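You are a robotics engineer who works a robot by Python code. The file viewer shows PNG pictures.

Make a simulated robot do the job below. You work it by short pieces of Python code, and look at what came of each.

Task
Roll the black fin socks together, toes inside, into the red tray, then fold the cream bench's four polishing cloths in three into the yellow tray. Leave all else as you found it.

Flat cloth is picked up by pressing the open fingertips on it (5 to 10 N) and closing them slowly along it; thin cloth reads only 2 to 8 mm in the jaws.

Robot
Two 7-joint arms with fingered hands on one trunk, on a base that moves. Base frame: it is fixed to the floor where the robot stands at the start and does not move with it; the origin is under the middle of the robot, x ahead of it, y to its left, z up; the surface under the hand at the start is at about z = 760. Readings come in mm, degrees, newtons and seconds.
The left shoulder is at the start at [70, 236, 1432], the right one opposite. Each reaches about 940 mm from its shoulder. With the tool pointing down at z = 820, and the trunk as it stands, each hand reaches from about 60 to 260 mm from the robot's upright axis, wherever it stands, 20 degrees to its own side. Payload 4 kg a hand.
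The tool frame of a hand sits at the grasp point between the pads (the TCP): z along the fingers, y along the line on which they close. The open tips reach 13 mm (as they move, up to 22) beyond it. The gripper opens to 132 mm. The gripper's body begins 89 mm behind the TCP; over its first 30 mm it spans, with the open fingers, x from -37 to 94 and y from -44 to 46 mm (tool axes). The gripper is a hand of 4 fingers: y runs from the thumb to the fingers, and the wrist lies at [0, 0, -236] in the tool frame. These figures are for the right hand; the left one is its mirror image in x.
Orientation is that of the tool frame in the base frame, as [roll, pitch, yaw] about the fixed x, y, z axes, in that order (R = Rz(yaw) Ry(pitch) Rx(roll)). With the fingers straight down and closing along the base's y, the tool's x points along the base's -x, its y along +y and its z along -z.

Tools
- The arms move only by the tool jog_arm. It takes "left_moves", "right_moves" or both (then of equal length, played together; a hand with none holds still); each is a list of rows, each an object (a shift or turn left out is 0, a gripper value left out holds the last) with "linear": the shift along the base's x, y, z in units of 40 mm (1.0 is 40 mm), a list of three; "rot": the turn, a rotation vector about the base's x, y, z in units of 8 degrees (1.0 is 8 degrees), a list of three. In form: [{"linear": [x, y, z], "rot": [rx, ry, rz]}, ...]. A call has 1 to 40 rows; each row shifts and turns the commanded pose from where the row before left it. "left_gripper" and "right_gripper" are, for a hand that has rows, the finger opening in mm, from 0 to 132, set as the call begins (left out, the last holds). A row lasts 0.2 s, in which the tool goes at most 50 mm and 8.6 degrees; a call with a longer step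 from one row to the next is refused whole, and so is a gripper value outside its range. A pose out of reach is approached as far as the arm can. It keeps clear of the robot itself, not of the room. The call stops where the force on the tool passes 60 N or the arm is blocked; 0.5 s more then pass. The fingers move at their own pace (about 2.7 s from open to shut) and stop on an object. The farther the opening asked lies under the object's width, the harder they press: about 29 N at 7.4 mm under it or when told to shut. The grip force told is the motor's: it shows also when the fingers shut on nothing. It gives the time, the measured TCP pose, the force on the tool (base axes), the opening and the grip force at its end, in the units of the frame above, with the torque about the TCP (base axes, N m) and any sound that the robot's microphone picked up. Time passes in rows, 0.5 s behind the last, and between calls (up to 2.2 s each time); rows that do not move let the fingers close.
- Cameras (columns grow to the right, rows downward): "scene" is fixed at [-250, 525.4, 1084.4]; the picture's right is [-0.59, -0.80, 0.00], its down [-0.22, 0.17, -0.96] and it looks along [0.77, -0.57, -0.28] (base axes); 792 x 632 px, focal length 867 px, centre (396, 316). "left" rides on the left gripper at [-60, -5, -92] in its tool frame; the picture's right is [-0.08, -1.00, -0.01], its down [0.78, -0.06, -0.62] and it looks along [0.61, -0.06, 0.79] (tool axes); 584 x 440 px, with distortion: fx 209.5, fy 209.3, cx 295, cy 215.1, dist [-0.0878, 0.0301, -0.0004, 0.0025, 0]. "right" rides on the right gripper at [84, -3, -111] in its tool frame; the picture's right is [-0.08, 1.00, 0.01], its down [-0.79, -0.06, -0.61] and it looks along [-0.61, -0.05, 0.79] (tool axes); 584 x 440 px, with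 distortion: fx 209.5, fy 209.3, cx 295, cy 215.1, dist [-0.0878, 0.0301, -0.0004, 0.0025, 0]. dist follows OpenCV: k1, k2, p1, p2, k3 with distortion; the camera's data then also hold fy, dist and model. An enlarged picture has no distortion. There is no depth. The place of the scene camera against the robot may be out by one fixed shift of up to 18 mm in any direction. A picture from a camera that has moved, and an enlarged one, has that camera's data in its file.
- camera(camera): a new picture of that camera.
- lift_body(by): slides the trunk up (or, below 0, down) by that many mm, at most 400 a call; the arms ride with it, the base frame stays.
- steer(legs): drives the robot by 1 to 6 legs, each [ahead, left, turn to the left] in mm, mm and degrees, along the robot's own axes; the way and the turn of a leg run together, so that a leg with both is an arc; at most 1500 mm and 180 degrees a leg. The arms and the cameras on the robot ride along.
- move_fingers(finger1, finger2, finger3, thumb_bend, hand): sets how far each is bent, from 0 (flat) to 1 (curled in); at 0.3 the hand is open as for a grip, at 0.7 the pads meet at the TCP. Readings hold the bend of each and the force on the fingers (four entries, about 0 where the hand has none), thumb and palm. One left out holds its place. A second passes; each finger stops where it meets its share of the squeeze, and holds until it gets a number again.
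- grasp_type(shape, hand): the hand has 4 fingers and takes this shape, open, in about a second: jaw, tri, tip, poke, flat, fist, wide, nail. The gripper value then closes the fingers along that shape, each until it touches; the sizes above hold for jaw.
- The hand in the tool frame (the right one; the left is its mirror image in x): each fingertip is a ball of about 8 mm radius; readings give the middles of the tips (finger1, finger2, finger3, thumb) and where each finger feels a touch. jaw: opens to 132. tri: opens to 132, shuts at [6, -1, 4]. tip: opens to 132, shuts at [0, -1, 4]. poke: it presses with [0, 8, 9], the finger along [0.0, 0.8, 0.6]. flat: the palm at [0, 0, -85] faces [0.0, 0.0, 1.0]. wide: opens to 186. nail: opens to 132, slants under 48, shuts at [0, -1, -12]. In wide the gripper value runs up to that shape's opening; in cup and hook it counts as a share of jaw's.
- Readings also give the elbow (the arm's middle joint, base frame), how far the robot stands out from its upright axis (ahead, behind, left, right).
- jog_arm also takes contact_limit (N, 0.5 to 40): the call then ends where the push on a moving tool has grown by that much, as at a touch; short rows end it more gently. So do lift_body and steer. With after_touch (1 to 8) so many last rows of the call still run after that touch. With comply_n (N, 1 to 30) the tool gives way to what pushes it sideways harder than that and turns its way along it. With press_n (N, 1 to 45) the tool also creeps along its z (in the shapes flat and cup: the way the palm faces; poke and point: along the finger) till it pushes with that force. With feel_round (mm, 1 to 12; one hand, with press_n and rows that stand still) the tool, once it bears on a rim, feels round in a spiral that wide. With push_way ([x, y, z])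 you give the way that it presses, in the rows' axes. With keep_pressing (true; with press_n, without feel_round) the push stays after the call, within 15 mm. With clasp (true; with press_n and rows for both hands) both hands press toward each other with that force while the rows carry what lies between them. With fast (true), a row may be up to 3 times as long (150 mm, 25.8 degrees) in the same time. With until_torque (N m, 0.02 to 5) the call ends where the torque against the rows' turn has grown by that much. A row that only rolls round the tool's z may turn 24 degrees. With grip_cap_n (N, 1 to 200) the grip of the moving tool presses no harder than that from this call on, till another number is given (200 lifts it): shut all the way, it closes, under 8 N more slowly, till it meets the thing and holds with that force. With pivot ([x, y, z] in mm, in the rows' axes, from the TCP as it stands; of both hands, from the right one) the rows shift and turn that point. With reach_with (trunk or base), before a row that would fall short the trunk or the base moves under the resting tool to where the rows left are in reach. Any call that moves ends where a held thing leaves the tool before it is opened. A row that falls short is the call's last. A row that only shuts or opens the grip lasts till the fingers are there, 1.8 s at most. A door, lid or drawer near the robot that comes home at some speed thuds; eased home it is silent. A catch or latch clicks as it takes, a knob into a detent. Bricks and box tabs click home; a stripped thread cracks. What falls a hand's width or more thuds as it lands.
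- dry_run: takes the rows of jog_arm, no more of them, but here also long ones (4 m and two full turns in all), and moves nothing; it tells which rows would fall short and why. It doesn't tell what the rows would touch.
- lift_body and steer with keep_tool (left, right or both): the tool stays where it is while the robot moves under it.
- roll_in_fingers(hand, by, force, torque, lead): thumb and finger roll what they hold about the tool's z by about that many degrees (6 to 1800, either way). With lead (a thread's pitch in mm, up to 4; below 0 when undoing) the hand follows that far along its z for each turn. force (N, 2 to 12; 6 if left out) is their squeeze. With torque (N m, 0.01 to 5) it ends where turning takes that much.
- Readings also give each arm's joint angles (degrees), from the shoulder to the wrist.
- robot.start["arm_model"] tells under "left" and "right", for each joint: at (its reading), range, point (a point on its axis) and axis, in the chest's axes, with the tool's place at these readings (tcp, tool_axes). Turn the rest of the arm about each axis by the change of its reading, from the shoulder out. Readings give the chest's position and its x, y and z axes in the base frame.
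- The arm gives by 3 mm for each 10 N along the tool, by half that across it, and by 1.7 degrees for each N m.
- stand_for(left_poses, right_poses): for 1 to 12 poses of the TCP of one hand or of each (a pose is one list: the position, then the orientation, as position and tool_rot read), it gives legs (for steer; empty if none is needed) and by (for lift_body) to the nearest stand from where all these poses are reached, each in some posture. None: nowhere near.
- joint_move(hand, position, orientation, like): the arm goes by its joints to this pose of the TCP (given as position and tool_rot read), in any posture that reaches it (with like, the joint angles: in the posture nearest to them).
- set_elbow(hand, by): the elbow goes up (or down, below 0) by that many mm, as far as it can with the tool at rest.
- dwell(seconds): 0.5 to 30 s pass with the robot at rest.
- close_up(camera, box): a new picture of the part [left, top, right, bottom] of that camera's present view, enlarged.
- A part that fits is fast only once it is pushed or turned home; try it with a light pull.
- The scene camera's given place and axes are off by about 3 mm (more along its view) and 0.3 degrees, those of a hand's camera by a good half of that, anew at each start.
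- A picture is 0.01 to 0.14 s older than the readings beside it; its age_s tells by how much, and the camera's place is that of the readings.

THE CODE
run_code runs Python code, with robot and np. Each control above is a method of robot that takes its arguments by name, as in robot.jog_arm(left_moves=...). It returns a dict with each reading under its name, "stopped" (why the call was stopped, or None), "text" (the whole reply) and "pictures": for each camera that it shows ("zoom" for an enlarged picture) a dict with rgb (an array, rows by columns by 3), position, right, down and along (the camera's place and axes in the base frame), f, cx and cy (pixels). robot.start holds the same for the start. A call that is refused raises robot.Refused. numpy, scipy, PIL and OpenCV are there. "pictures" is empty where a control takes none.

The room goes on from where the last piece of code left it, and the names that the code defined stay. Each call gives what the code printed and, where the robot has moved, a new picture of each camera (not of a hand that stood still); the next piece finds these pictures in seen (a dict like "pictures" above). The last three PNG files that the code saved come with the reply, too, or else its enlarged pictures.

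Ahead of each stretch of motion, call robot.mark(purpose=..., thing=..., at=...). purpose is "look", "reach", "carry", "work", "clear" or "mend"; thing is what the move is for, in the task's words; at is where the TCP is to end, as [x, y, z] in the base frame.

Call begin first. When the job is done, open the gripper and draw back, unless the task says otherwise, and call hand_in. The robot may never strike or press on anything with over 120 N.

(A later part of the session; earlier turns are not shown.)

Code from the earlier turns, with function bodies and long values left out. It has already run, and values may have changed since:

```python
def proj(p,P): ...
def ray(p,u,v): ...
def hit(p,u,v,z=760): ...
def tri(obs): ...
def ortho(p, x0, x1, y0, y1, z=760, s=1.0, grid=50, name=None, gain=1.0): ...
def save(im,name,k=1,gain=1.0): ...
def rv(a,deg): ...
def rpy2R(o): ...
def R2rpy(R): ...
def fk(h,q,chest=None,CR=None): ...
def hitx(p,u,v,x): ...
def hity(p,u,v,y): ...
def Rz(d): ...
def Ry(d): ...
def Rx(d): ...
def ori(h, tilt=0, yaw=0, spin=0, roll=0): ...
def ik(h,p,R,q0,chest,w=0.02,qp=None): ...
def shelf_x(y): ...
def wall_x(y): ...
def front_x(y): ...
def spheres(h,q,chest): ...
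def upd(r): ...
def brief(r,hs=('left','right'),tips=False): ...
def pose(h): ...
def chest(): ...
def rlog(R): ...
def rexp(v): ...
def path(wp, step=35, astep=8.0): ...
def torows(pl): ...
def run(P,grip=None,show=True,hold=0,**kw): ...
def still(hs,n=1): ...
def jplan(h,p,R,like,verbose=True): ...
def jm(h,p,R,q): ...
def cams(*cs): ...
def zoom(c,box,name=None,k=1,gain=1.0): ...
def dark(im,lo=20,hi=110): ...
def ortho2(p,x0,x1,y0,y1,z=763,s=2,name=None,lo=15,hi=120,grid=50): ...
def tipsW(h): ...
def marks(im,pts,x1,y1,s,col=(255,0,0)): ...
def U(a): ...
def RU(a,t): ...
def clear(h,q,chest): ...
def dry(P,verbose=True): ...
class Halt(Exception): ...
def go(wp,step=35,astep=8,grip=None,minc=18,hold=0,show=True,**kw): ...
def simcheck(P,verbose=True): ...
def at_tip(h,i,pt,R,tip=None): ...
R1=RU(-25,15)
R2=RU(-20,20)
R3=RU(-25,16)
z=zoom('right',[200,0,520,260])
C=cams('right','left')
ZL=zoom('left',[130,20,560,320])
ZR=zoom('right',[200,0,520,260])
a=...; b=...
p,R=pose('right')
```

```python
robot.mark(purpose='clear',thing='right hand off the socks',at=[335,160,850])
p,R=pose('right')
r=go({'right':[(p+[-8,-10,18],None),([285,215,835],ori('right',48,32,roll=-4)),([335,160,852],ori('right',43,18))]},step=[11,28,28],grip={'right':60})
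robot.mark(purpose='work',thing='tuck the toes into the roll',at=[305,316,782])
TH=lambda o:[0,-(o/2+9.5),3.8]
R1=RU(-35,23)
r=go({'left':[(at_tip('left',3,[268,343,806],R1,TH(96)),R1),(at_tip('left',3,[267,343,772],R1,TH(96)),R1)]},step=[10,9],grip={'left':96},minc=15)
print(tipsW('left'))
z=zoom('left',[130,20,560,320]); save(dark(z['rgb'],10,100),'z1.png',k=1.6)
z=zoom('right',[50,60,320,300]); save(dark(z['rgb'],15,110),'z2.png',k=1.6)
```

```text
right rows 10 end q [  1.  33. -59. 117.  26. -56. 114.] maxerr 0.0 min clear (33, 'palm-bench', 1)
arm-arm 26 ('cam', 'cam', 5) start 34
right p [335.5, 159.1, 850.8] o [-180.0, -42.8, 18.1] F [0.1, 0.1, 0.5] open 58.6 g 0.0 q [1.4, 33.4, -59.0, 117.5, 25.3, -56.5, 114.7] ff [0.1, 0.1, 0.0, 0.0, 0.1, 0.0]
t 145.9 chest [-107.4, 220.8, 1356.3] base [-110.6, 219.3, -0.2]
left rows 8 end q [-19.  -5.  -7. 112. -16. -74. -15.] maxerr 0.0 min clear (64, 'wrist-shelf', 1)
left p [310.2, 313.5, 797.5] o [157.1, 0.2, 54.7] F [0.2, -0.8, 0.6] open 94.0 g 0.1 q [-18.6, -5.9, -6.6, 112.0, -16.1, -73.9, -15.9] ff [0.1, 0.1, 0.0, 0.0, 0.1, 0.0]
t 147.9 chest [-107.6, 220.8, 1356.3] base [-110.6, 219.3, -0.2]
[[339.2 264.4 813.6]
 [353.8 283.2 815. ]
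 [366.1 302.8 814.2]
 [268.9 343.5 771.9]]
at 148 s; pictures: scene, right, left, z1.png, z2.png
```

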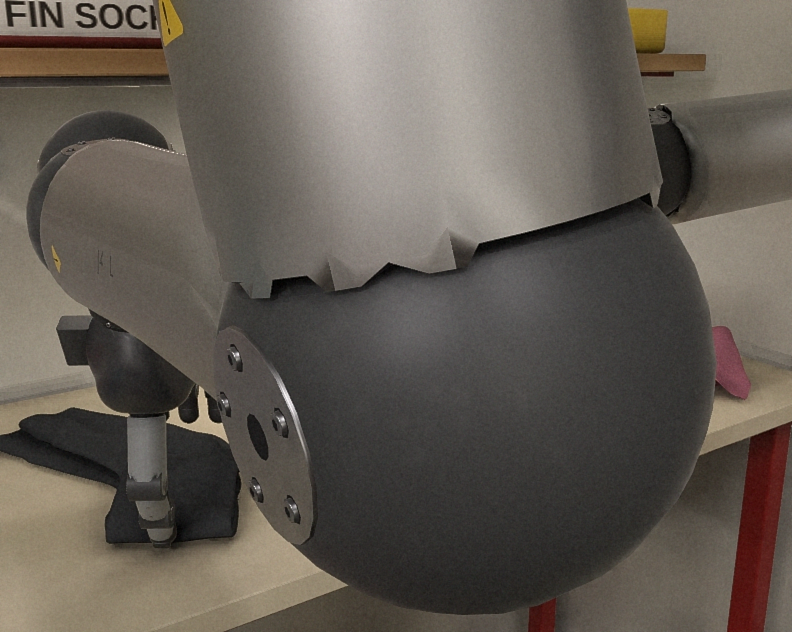

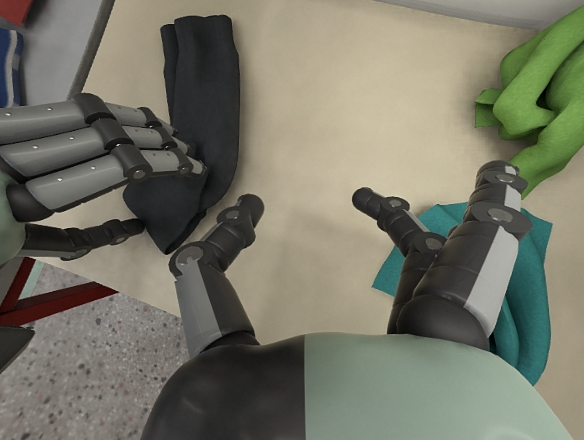

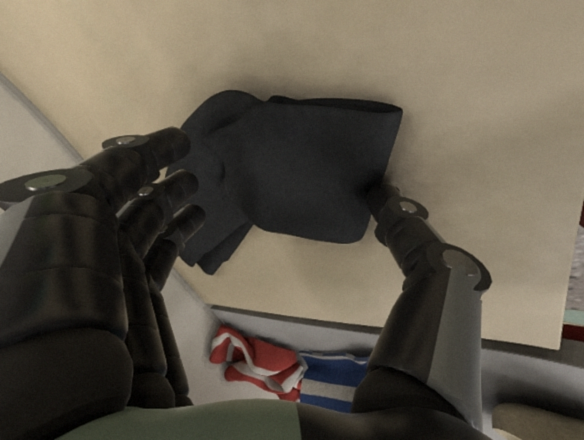

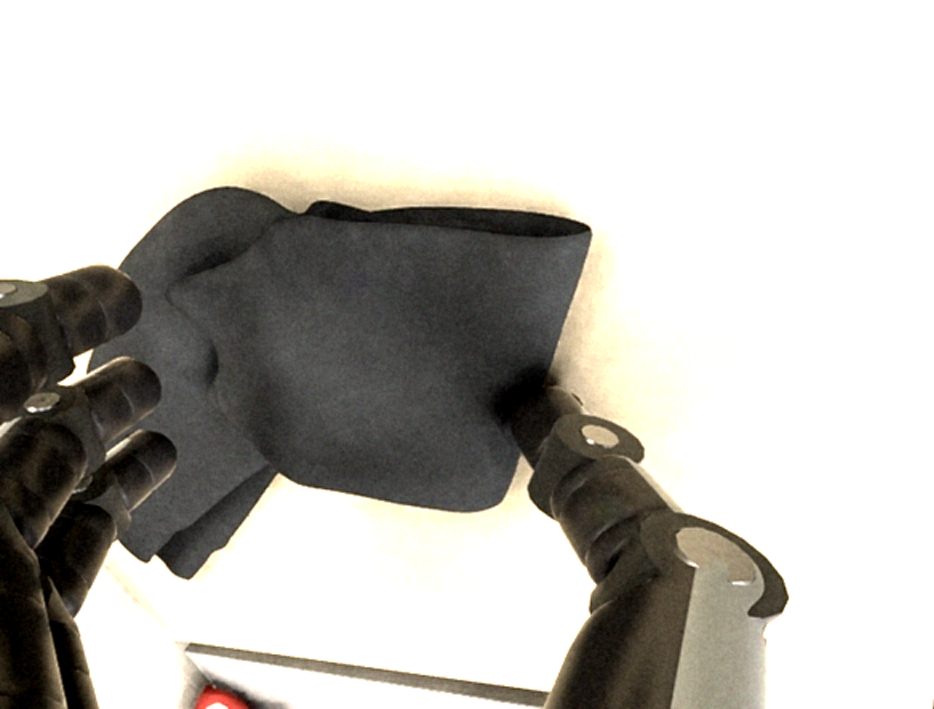

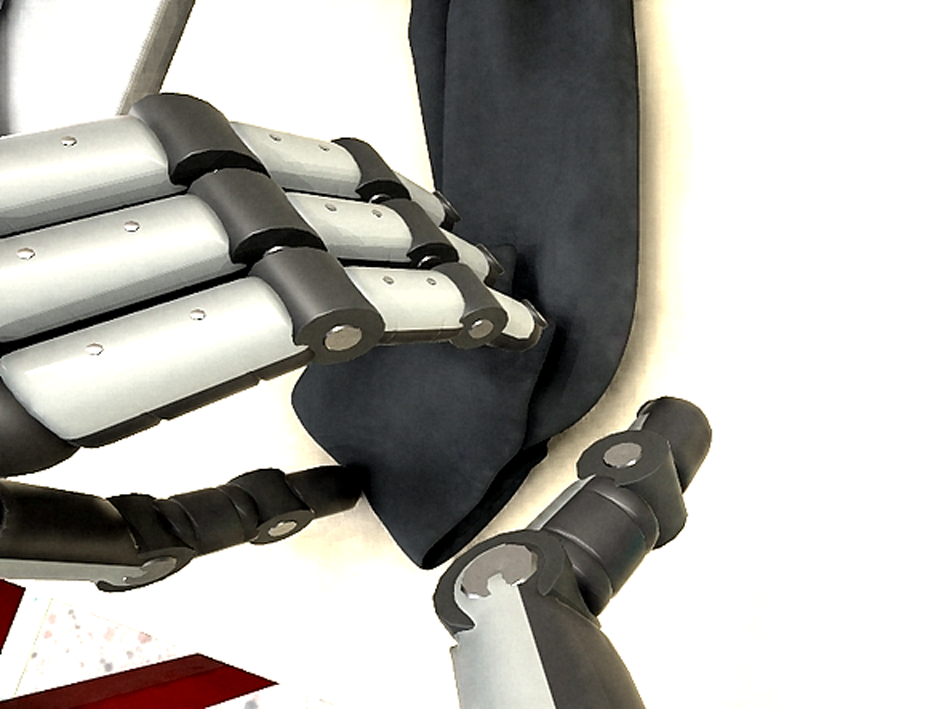

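```python
R2=RU(-35,5)
r=go({'left':[(at_tip('left',3,[269,342,772],R2,TH(80)),R2)]},step=5,astep=4,grip={'left':80},minc=15)
print(tipsW('left'))
z=zoom('left',[130,20,560,320]); save(dark(z['rgb'],10,100),'z1.png',k=1.6)
z=zoom('right',[50,60,320,300]); save(dark(z['rgb'],15,110),'z2.png',k=1.6)
```

```text
left rows 5 end q [ -6.   0. -18. 102. -10. -91.  -8.] maxerr 0.0 min clear (61, 'wrist-shelf', 5)
left p [308.4, 313.8, 780.1] o [174.9, -0.1, 55.3] F [0.1, -0.7, 0.8] open 69.8 g 2.7 q [-6.3, 0.6, -18.6, 102.5, -8.1, -91.3, -8.1] ff [0.0, 0.0, 0.1, 0.0, 0.0, 0.0]
t 149.4 chest [-107.0, 220.7, 1356.1] base [-110.6, 219.3, -0.1]
[[329.8 270.8 778.4]
 [343.6 289.3 778.5]
 [357.3 307.8 779.3]
 [272.5 338.7 772.4]]
at 150 s; pictures: scene, left, z1.png, z2.png
```

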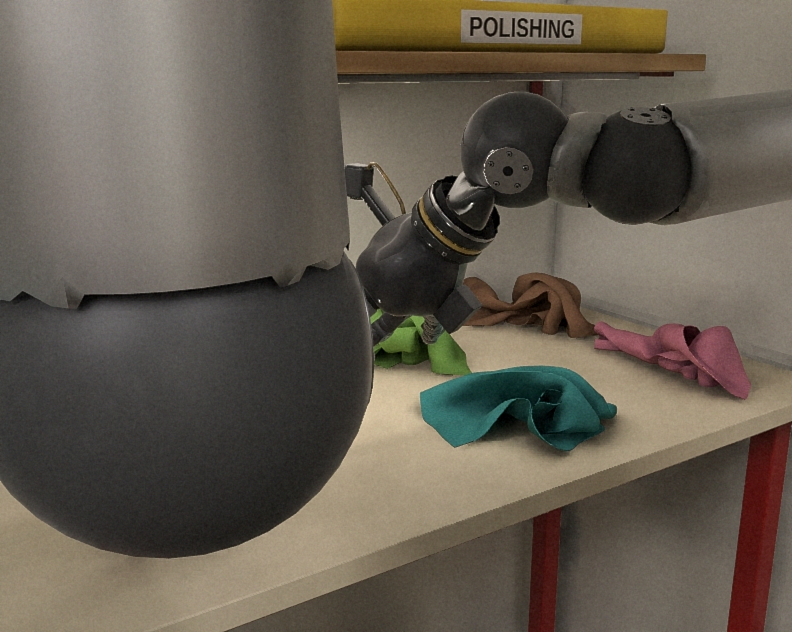

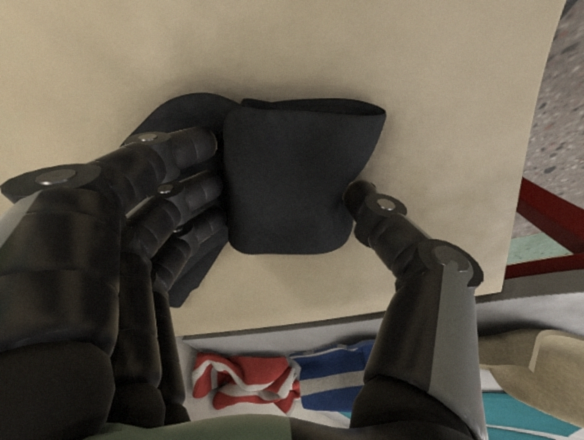

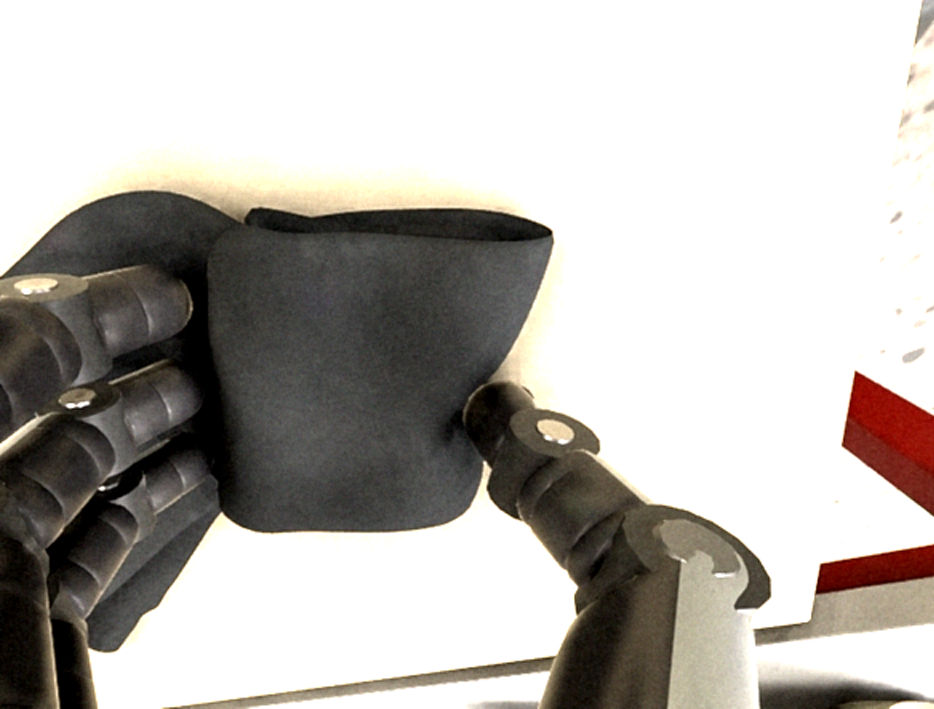

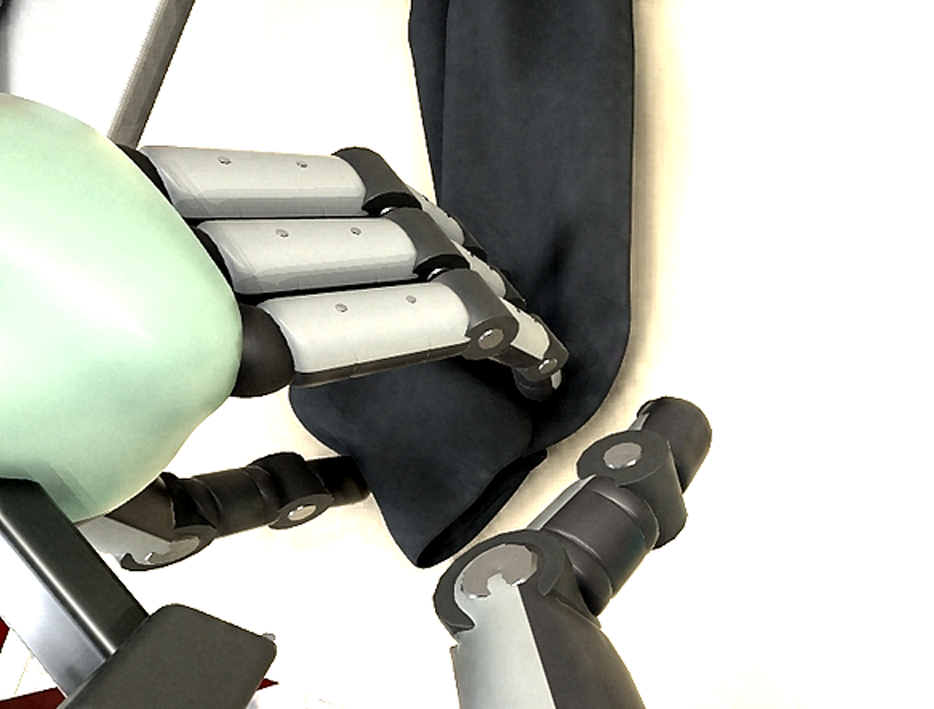

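```python
r=go({'left':[([306,316,782],RU(-35,0))]},step=1,astep=1,grip={'left':30},minc=15); brief(r,['left'],tips=True)
print(tipsW('left'))
z=zoom('left',[130,20,560,320]); save(dark(z['rgb'],10,100),'z1.png',k=1.6)
z=zoom('right',[50,60,320,300]); save(dark(z['rgb'],15,110),'z2.png',k=1.6)
```

```text
left rows 6 end q [ -3.   0. -20. 100.  -8. -97.  -8.] maxerr 0.0 min clear (47, 'wrist-shelf', 6)
left p [306.9, 316.3, 782.4] o [-180.0, 0.1, 54.8] F [0.3, -1.1, 0.8] open 29.6 g 6.5 q [-3.3, 0.1, -19.4, 99.9, -8.1, -96.8, -7.8] ff [0.0, 0.0, 0.0, 0.0, 0.1, 0.1]
t 151.4 chest [-107.1, 220.7, 1356.1] base [-110.6, 219.3, -0.2]
left p [306.9, 316.3, 782.4] o [-180.0, 0.1, 54.8] F [0.3, -1.1, 0.8] open 29.6 g 6.5 q [-3.3, 0.1, -19.4, 99.9, -8.1, -96.8, -7.8] ff [0.0, 0.0, 0.0, 0.0, 0.1, 0.1]
   tips [[-23.2, 18.8, 3.6], [-0.6, 19.8, 4.7], [23.1, 20.0, 4.5], [0.6, -20.3, 1.0]] [0.64, 0.63, 0.63, 0.61] jaw
t 151.4 chest [-107.1, 220.7, 1356.1] base [-110.6, 219.3, -0.2]
[[308.9 286.5 778.8]
 [322.7 304.4 777.7]
 [336.6 323.6 777.9]
 [290.7 328.5 781.4]]
at 152 s; pictures: scene, left, z1.png, z2.png
```

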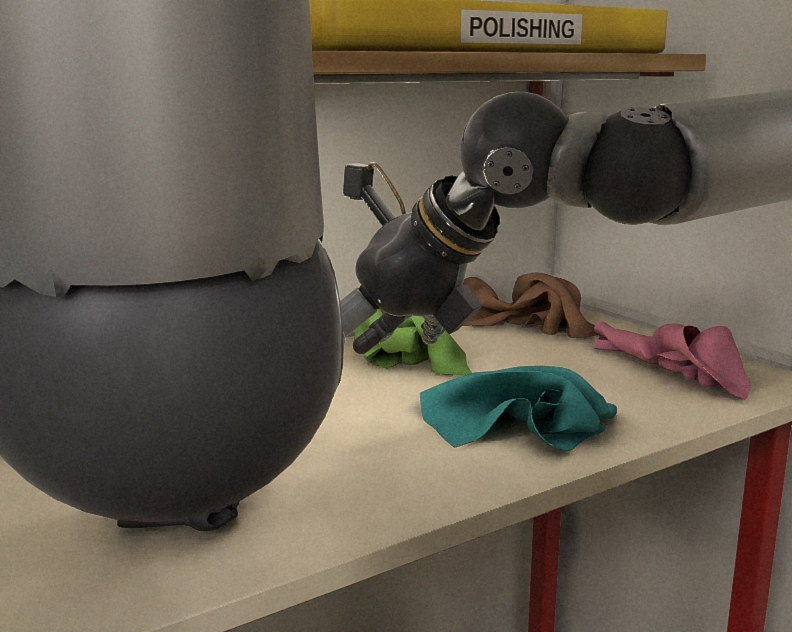

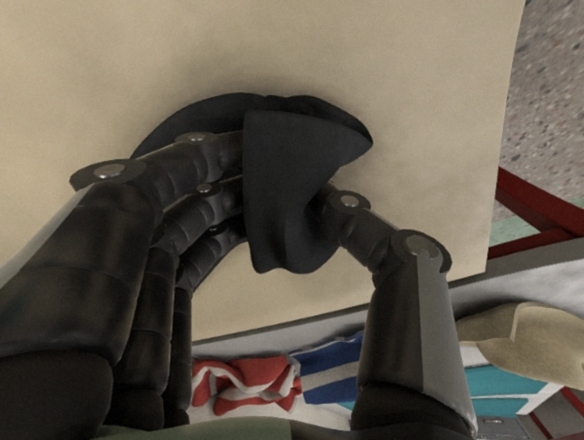

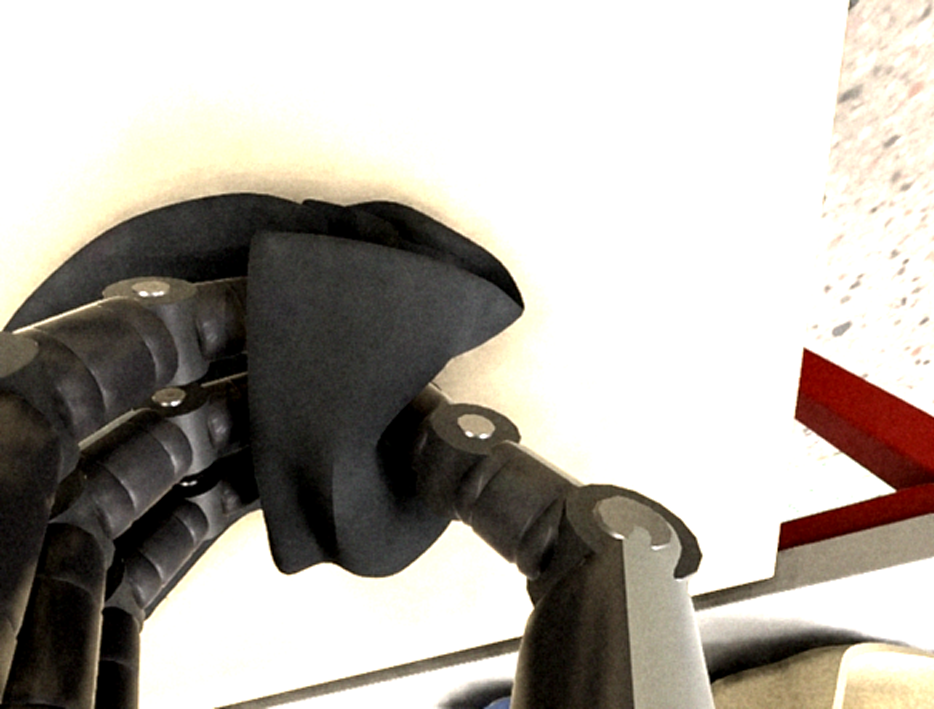

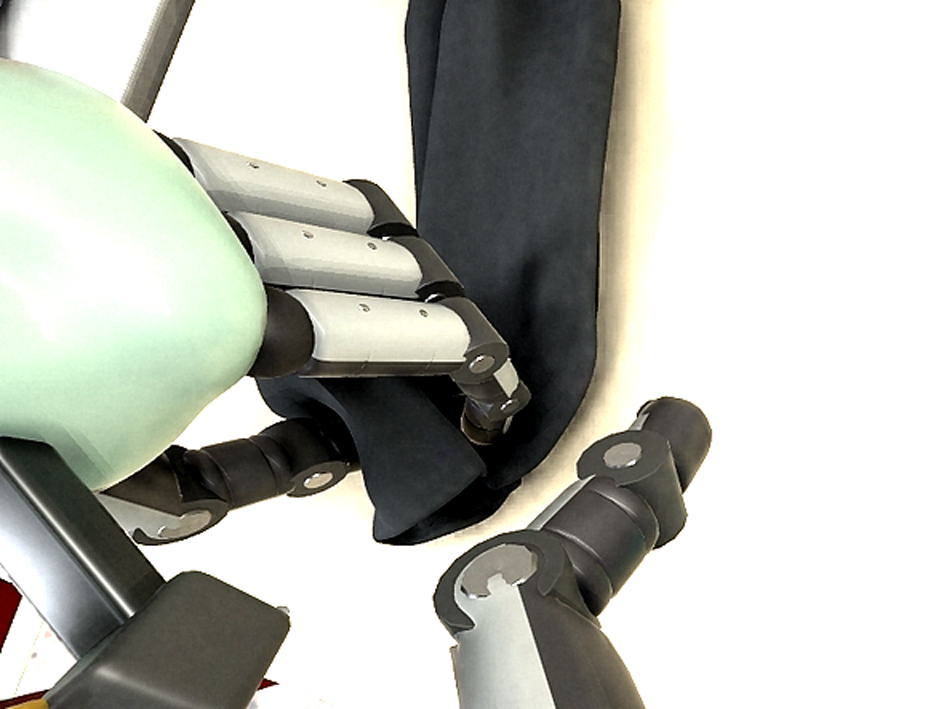

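```python
robot.mark(purpose='work',thing='roll the black fin socks',at=[245,300,795])
r=upd(robot.lift_body(by=35)); brief(r)
r=go({'left':[([222,305,820],RU(-15,-5))]},step=12,astep=4,minc=15); brief(r,['left'],tips=True)
z=zoom('left',[60,20,560,320]); save(dark(z['rgb'],10,100),'z1.png',k=1.6)
z=zoom('right',[50,60,350,340]); save(dark(z['rgb'],15,110),'z2.png',k=1.6)
C=cams('right','left')
a=ortho2(C['right'],180,560,200,440,z=768,s=2); b=ortho2(C['left'],180,560,200,440,z=768,s=2)
save(np.hstack([a,b]),'a.png')
```

```text
left p [306.6, 316.5, 816.6] o [-179.9, 0.1, 54.8] F [0.4, -0.6, 0.1] open 23.9 g 0.4 q [-3.4, 0.2, -19.5, 99.9, -7.7, -96.7, -8.0] ff [0.0, 0.1, 0.1, 0.1, 0.0, 0.0]
right p [336.1, 159.2, 885.9] o [179.9, -42.8, 18.1] F [0.0, 0.1, 0.2] open 58.6 g 0.1 q [1.6, 33.4, -59.2, 117.4, 25.4, -56.5, 114.7] ff [0.1, 0.0, 0.1, 0.0, 0.1, 0.0]
t 153.0 chest [-106.8, 220.8, 1391.6] base [-110.6, 219.3, -0.2]
left rows 8 end q [ -11.    5.  -28.  108.    1. -101.   12.] maxerr 0.0 min clear (38, 'wrist-shelf', 1)
left p [221.4, 304.9, 820.6] o [-175.2, 0.2, 74.8] F [0.3, -0.5, 0.6] open 23.3 g 0.6 q [-10.9, 4.7, -28.1, 108.6, 1.5, -101.3, 11.9] ff [0.1, 0.1, 0.0, 0.0, 0.0, 0.0]
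t 155.1 chest [-107.6, 220.6, 1391.8] base [-110.6, 219.3, -0.2]
left p [221.4, 304.9, 820.6] o [-175.2, 0.2, 74.8] F [0.3, -0.5, 0.6] open 23.3 g 0.6 q [-10.9, 4.7, -28.1, 108.6, 1.5, -101.3, 11.9] ff [0.1, 0.1, 0.0, 0.0, 0.0, 0.0]
   tips [[-22.3, 19.0, 5.6], [-0.6, 18.2, 5.2], [23.2, 19.0, 6.1], [0.5, -23.0, 2.7]] [0.64, 0.64, 0.63, 0.62] jaw
t 155.1 chest [-107.6, 220.6, 1391.8] base [-110.6, 219.3, -0.2]
at 155 s; pictures: scene, right, left, z1.png, z2.png, a.png
```

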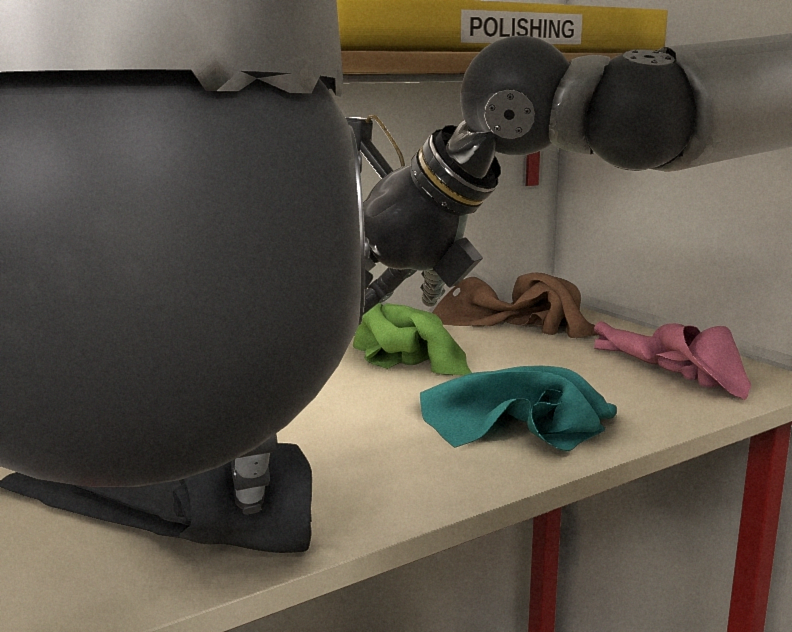

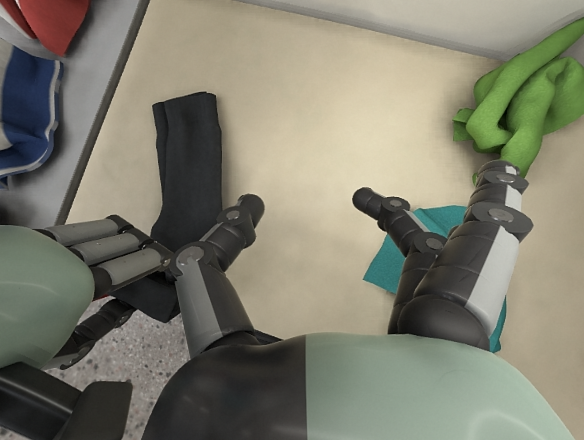

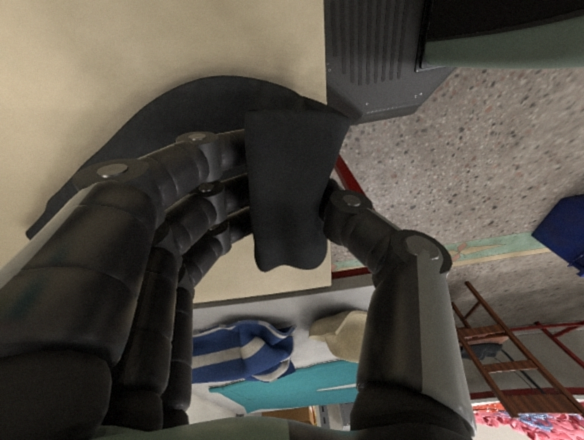

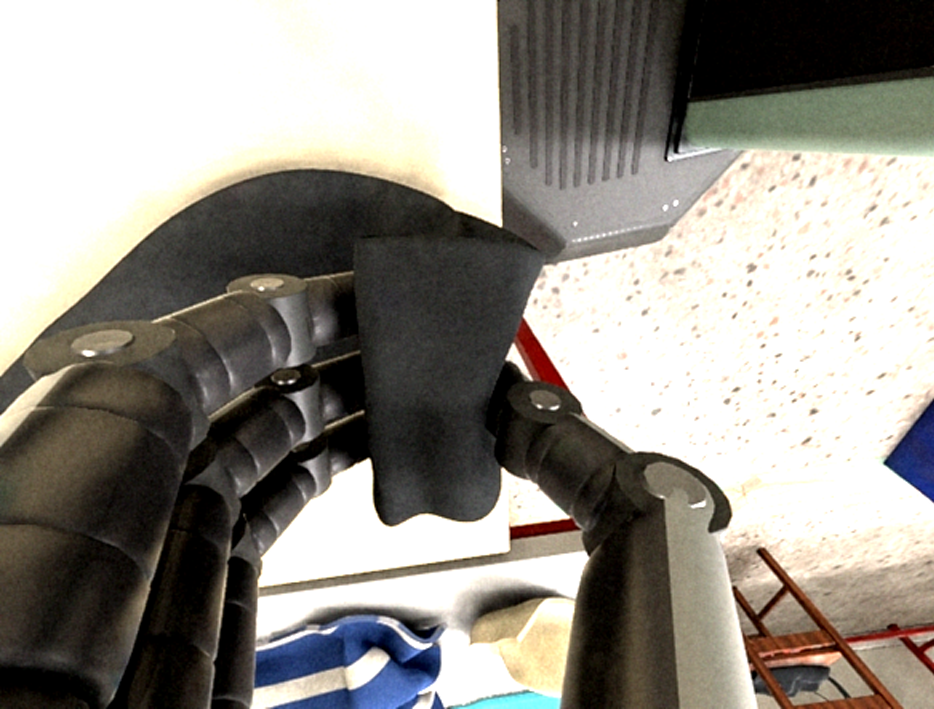

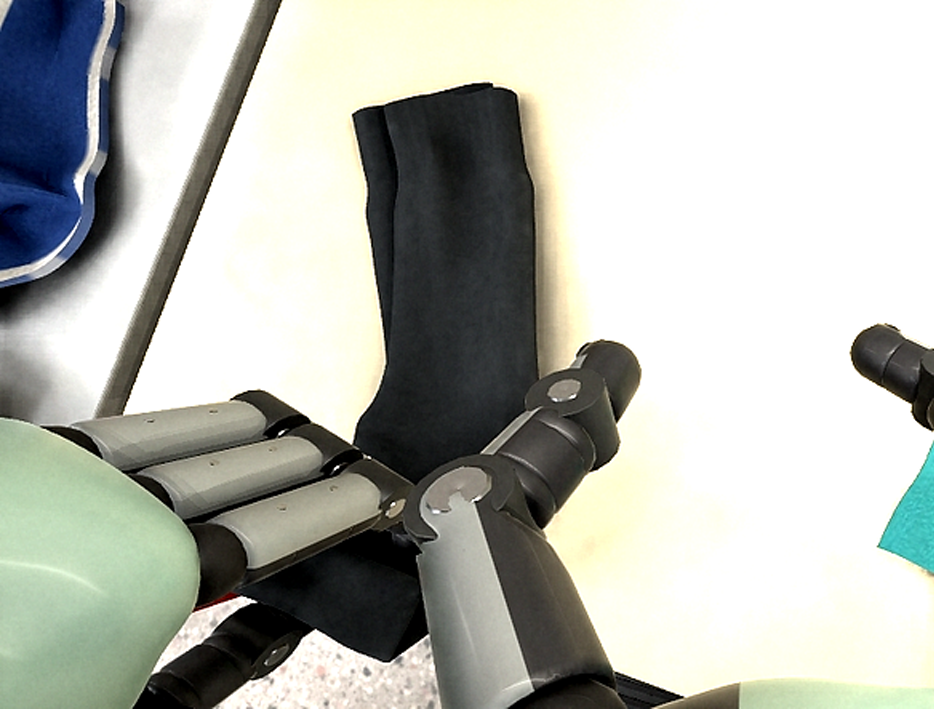

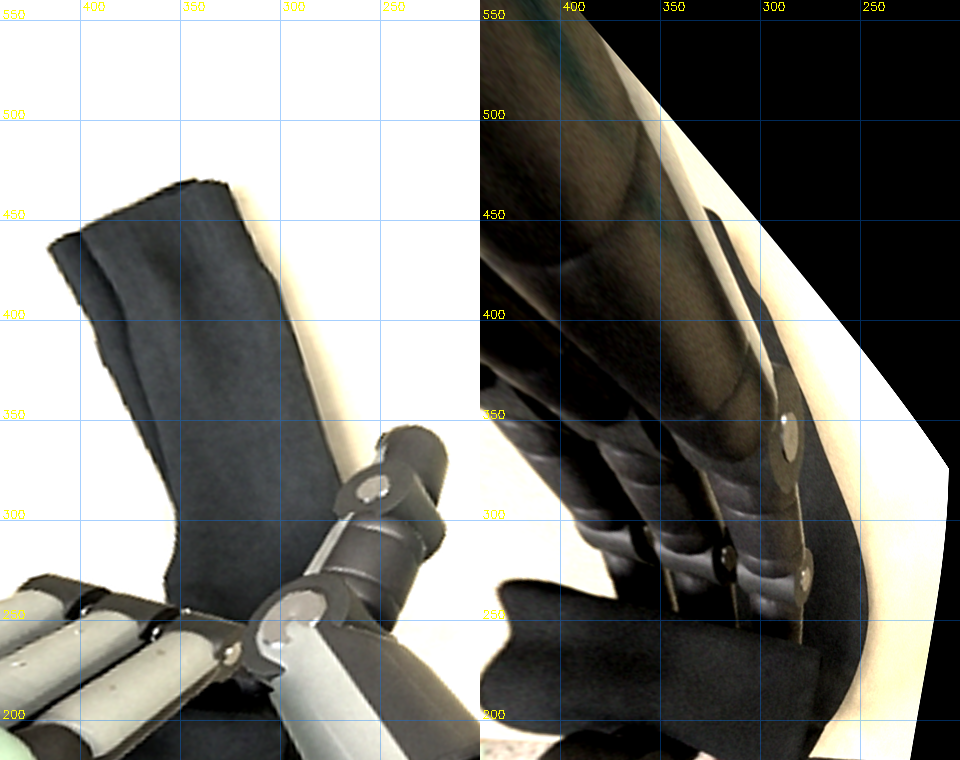

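```python
r=go({'left':[([234,303,808],RU(-3,-18)),([240,304,797],RU(3,-25))]},step=8,astep=5,minc=15); print(tipsW('left'))
z=zoom('left',[60,20,560,320]); save(dark(z['rgb'],10,100),'z1.png',k=1.6)
z=zoom('right',[50,60,350,340]); save(dark(z['rgb'],15,110),'z2.png',k=1.6)
z=zoom('scene',[60,400,360,632]); save(dark(z['rgb'],10,100),'z3.png',k=1)
```

```text
left rows 6 end q [   1.   -6.  -17.   86.    8. -113.   14.] maxerr 0.0 min clear (28, 'wrist-lamp', 6)
left p [240.6, 303.8, 796.8] o [-154.9, 0.0, 93.0] F [0.2, 0.5, 0.7] open 23.3 g 0.4 q [0.8, -6.4, -17.1, 86.8, 7.8, -112.9, 13.6] ff [0.0, 0.0, 0.0, 0.1, 0.0, 0.0]
t 156.9 chest [-107.0, 220.5, 1391.8] base [-110.6, 219.3, -0.2]
[[256.6 282.3 783.7]
 [254.9 303.9 784.4]
 [254.  327.7 783.2]
 [218.6 303.1 804.1]]
at 157 s; pictures: scene, left, z1.png, z2.png, z3.png
```

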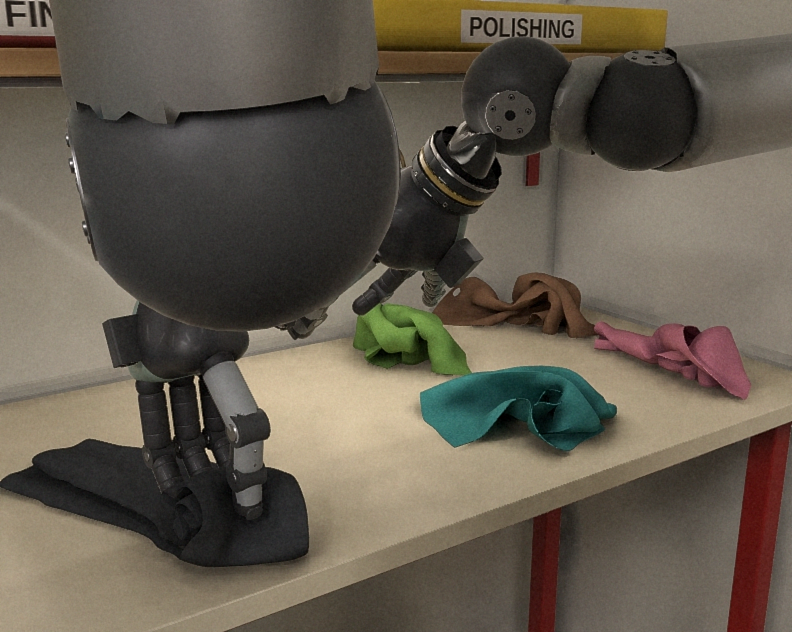

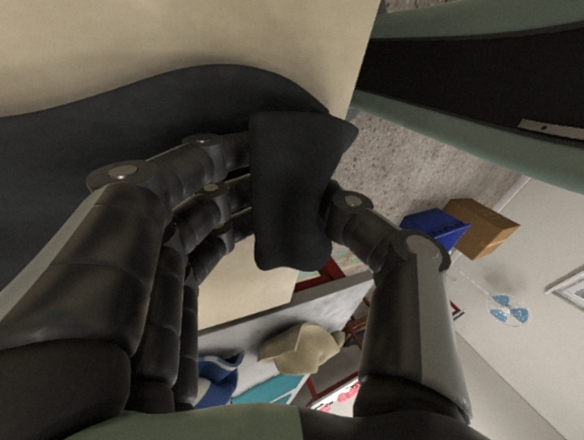

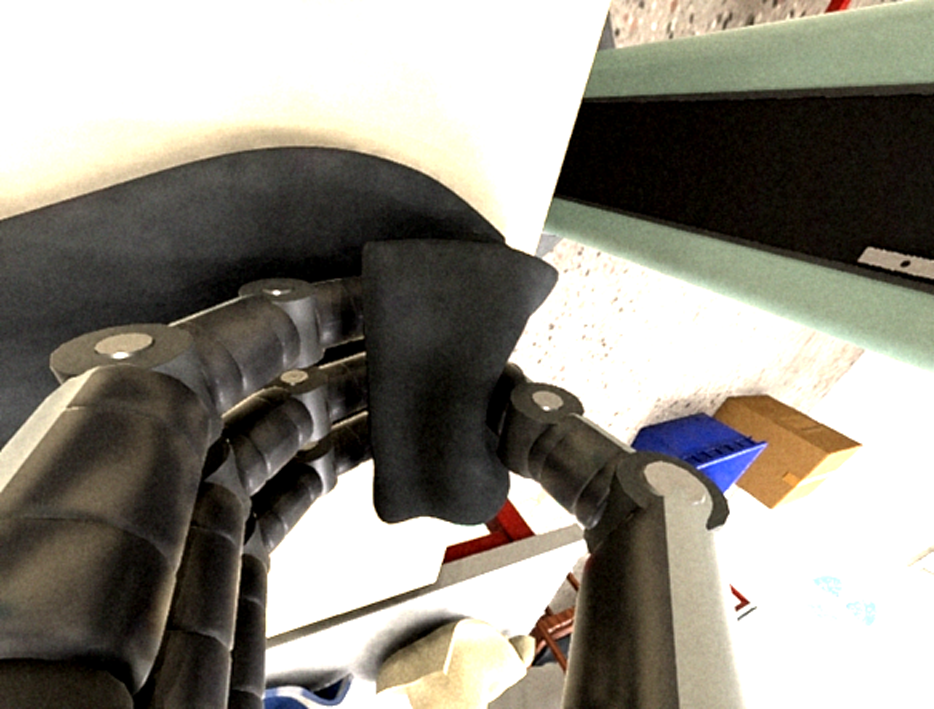

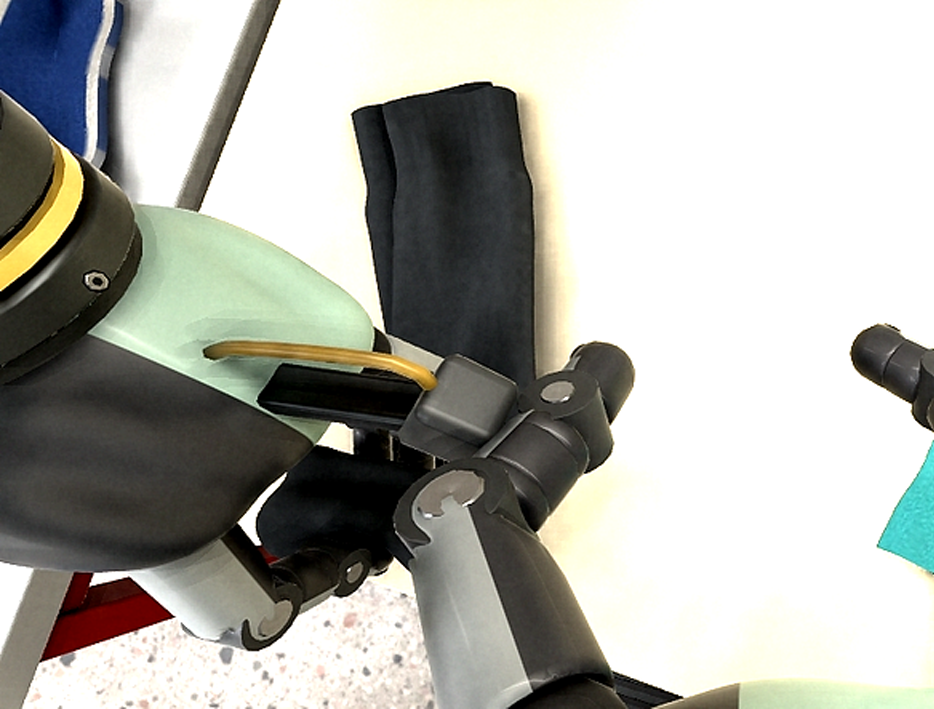

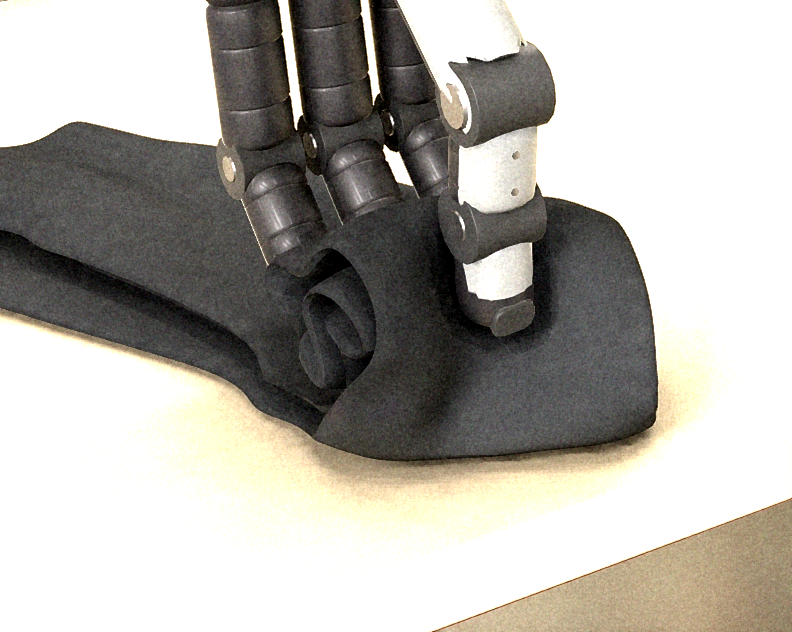

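```python
Ra,Rb,Rc=RU(6,-14),RU(12,2),RU(16,10)
r=go({'left':[(at_tip('left',3,[227,303,803],Ra,TH(50)),Ra)]},step=7,astep=4,grip={'left':50},minc=15,show=False); print(tipsW('left'),r['left_opening'])
r=go({'left':[(at_tip('left',3,[255,305,803],Rb,TH(64)),Rb),(at_tip('left',3,[285,312,796],Rc,TH(64)),Rc)]},step=8,astep=4,grip={'left':64},minc=15); print(tipsW('left'))
def look3(lb=[100,20,560,320],rb=[50,60,350,340],sb=[20,380,380,632]):
    z=zoom('left',lb); save(dark(z['rgb'],10,100),'z1.png',k=1.5)
    z=zoom('right',rb); save(dark(z['rgb'],15,110),'z2.png',k=1.5)
    z=zoom('scene',sb); save(dark(z['rgb'],10,100),'z3.png',k=1)
look3()
```

```text
[[294.1 287.2 783.3]
 [290.9 310.8 785.3]
 [288.7 333.4 784.7]
 [225.7 303.4 803.5]] 49.4
left rows 9 end q [ -2.  10. -34. 100.  17. -87.  34.] maxerr 0.0 min clear (34, 'wrist-shelf', 1)
left p [324.9, 323.5, 807.6] o [169.8, 0.0, 106.0] F [-0.5, -0.8, 0.9] open 63.2 g 0.1 q [-1.5, 9.9, -34.6, 100.7, 16.4, -87.2, 35.1] ff [0.0, 0.1, 0.0, 0.0, 0.0, 0.0]
t 160.3 chest [-106.8, 221.0, 1391.8] base [-110.6, 219.3, -0.2]
[[371.1 312.6 809. ]
 [363.5 334.1 809.4]
 [357.4 356.9 809.6]
 [285.5 312.5 796.8]]
at 160 s; pictures: scene, left, z1.png, z2.png, z3.png
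```

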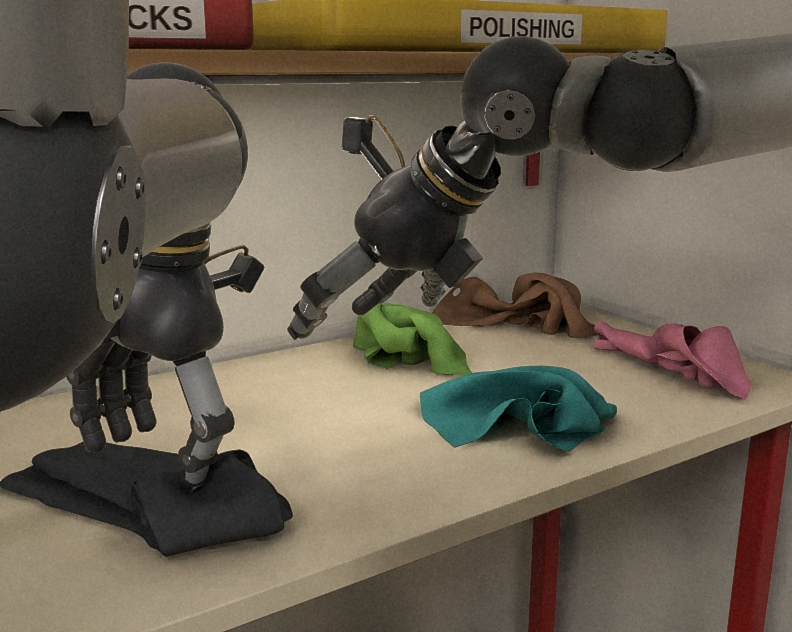

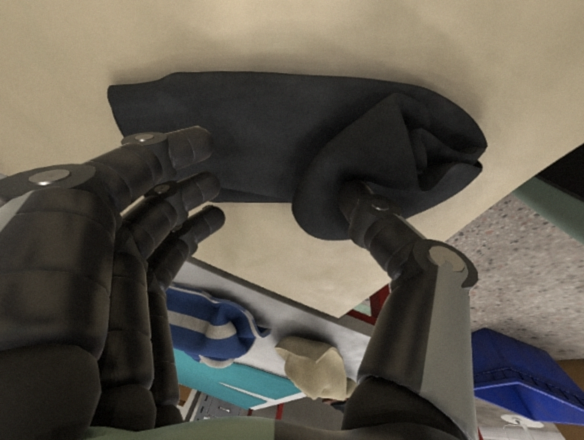

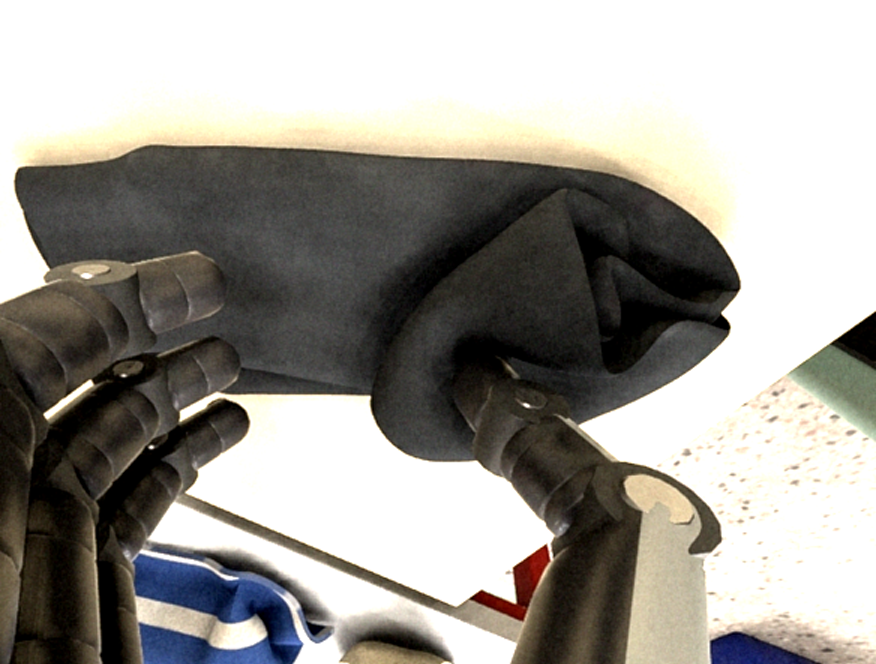

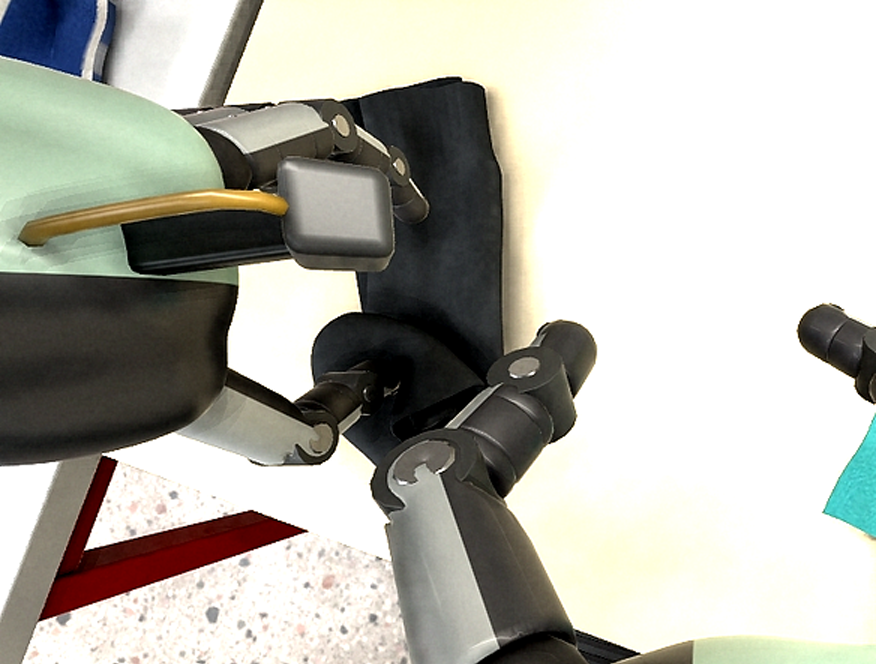

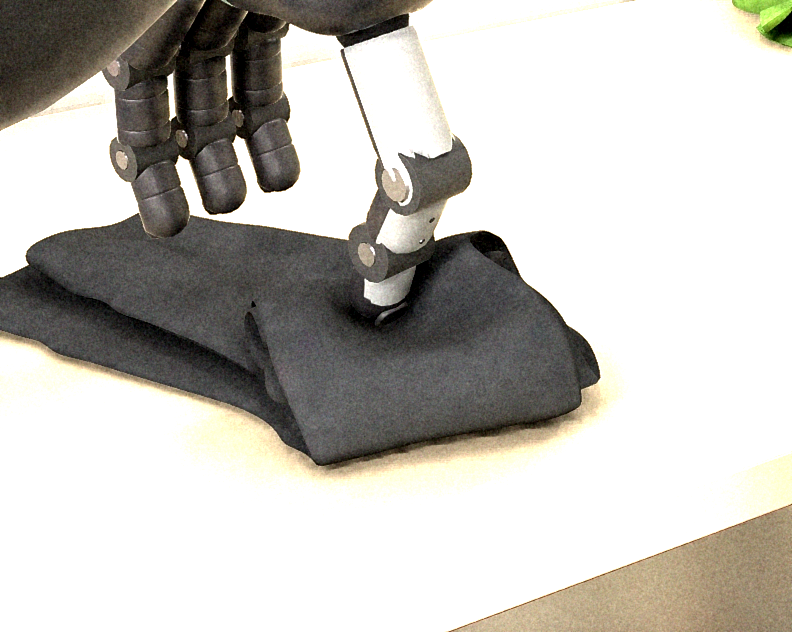

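```python
C=cams('right','left','scene')
a=ortho2(C['right'],180,500,200,430,z=775,s=2); b=ortho2(C['left'],180,500,200,430,z=775,s=2); c=ortho2(C['scene'],180,500,200,430,z=775,s=2)
save(np.hstack([a,b,c]),'a.png')
z=zoom('left',[270,50,520,260]); save(dark(z['rgb'],8,80),'z1.png',k=1.6)
```

```text
at 160 s; pictures: a.png, z1.png
```

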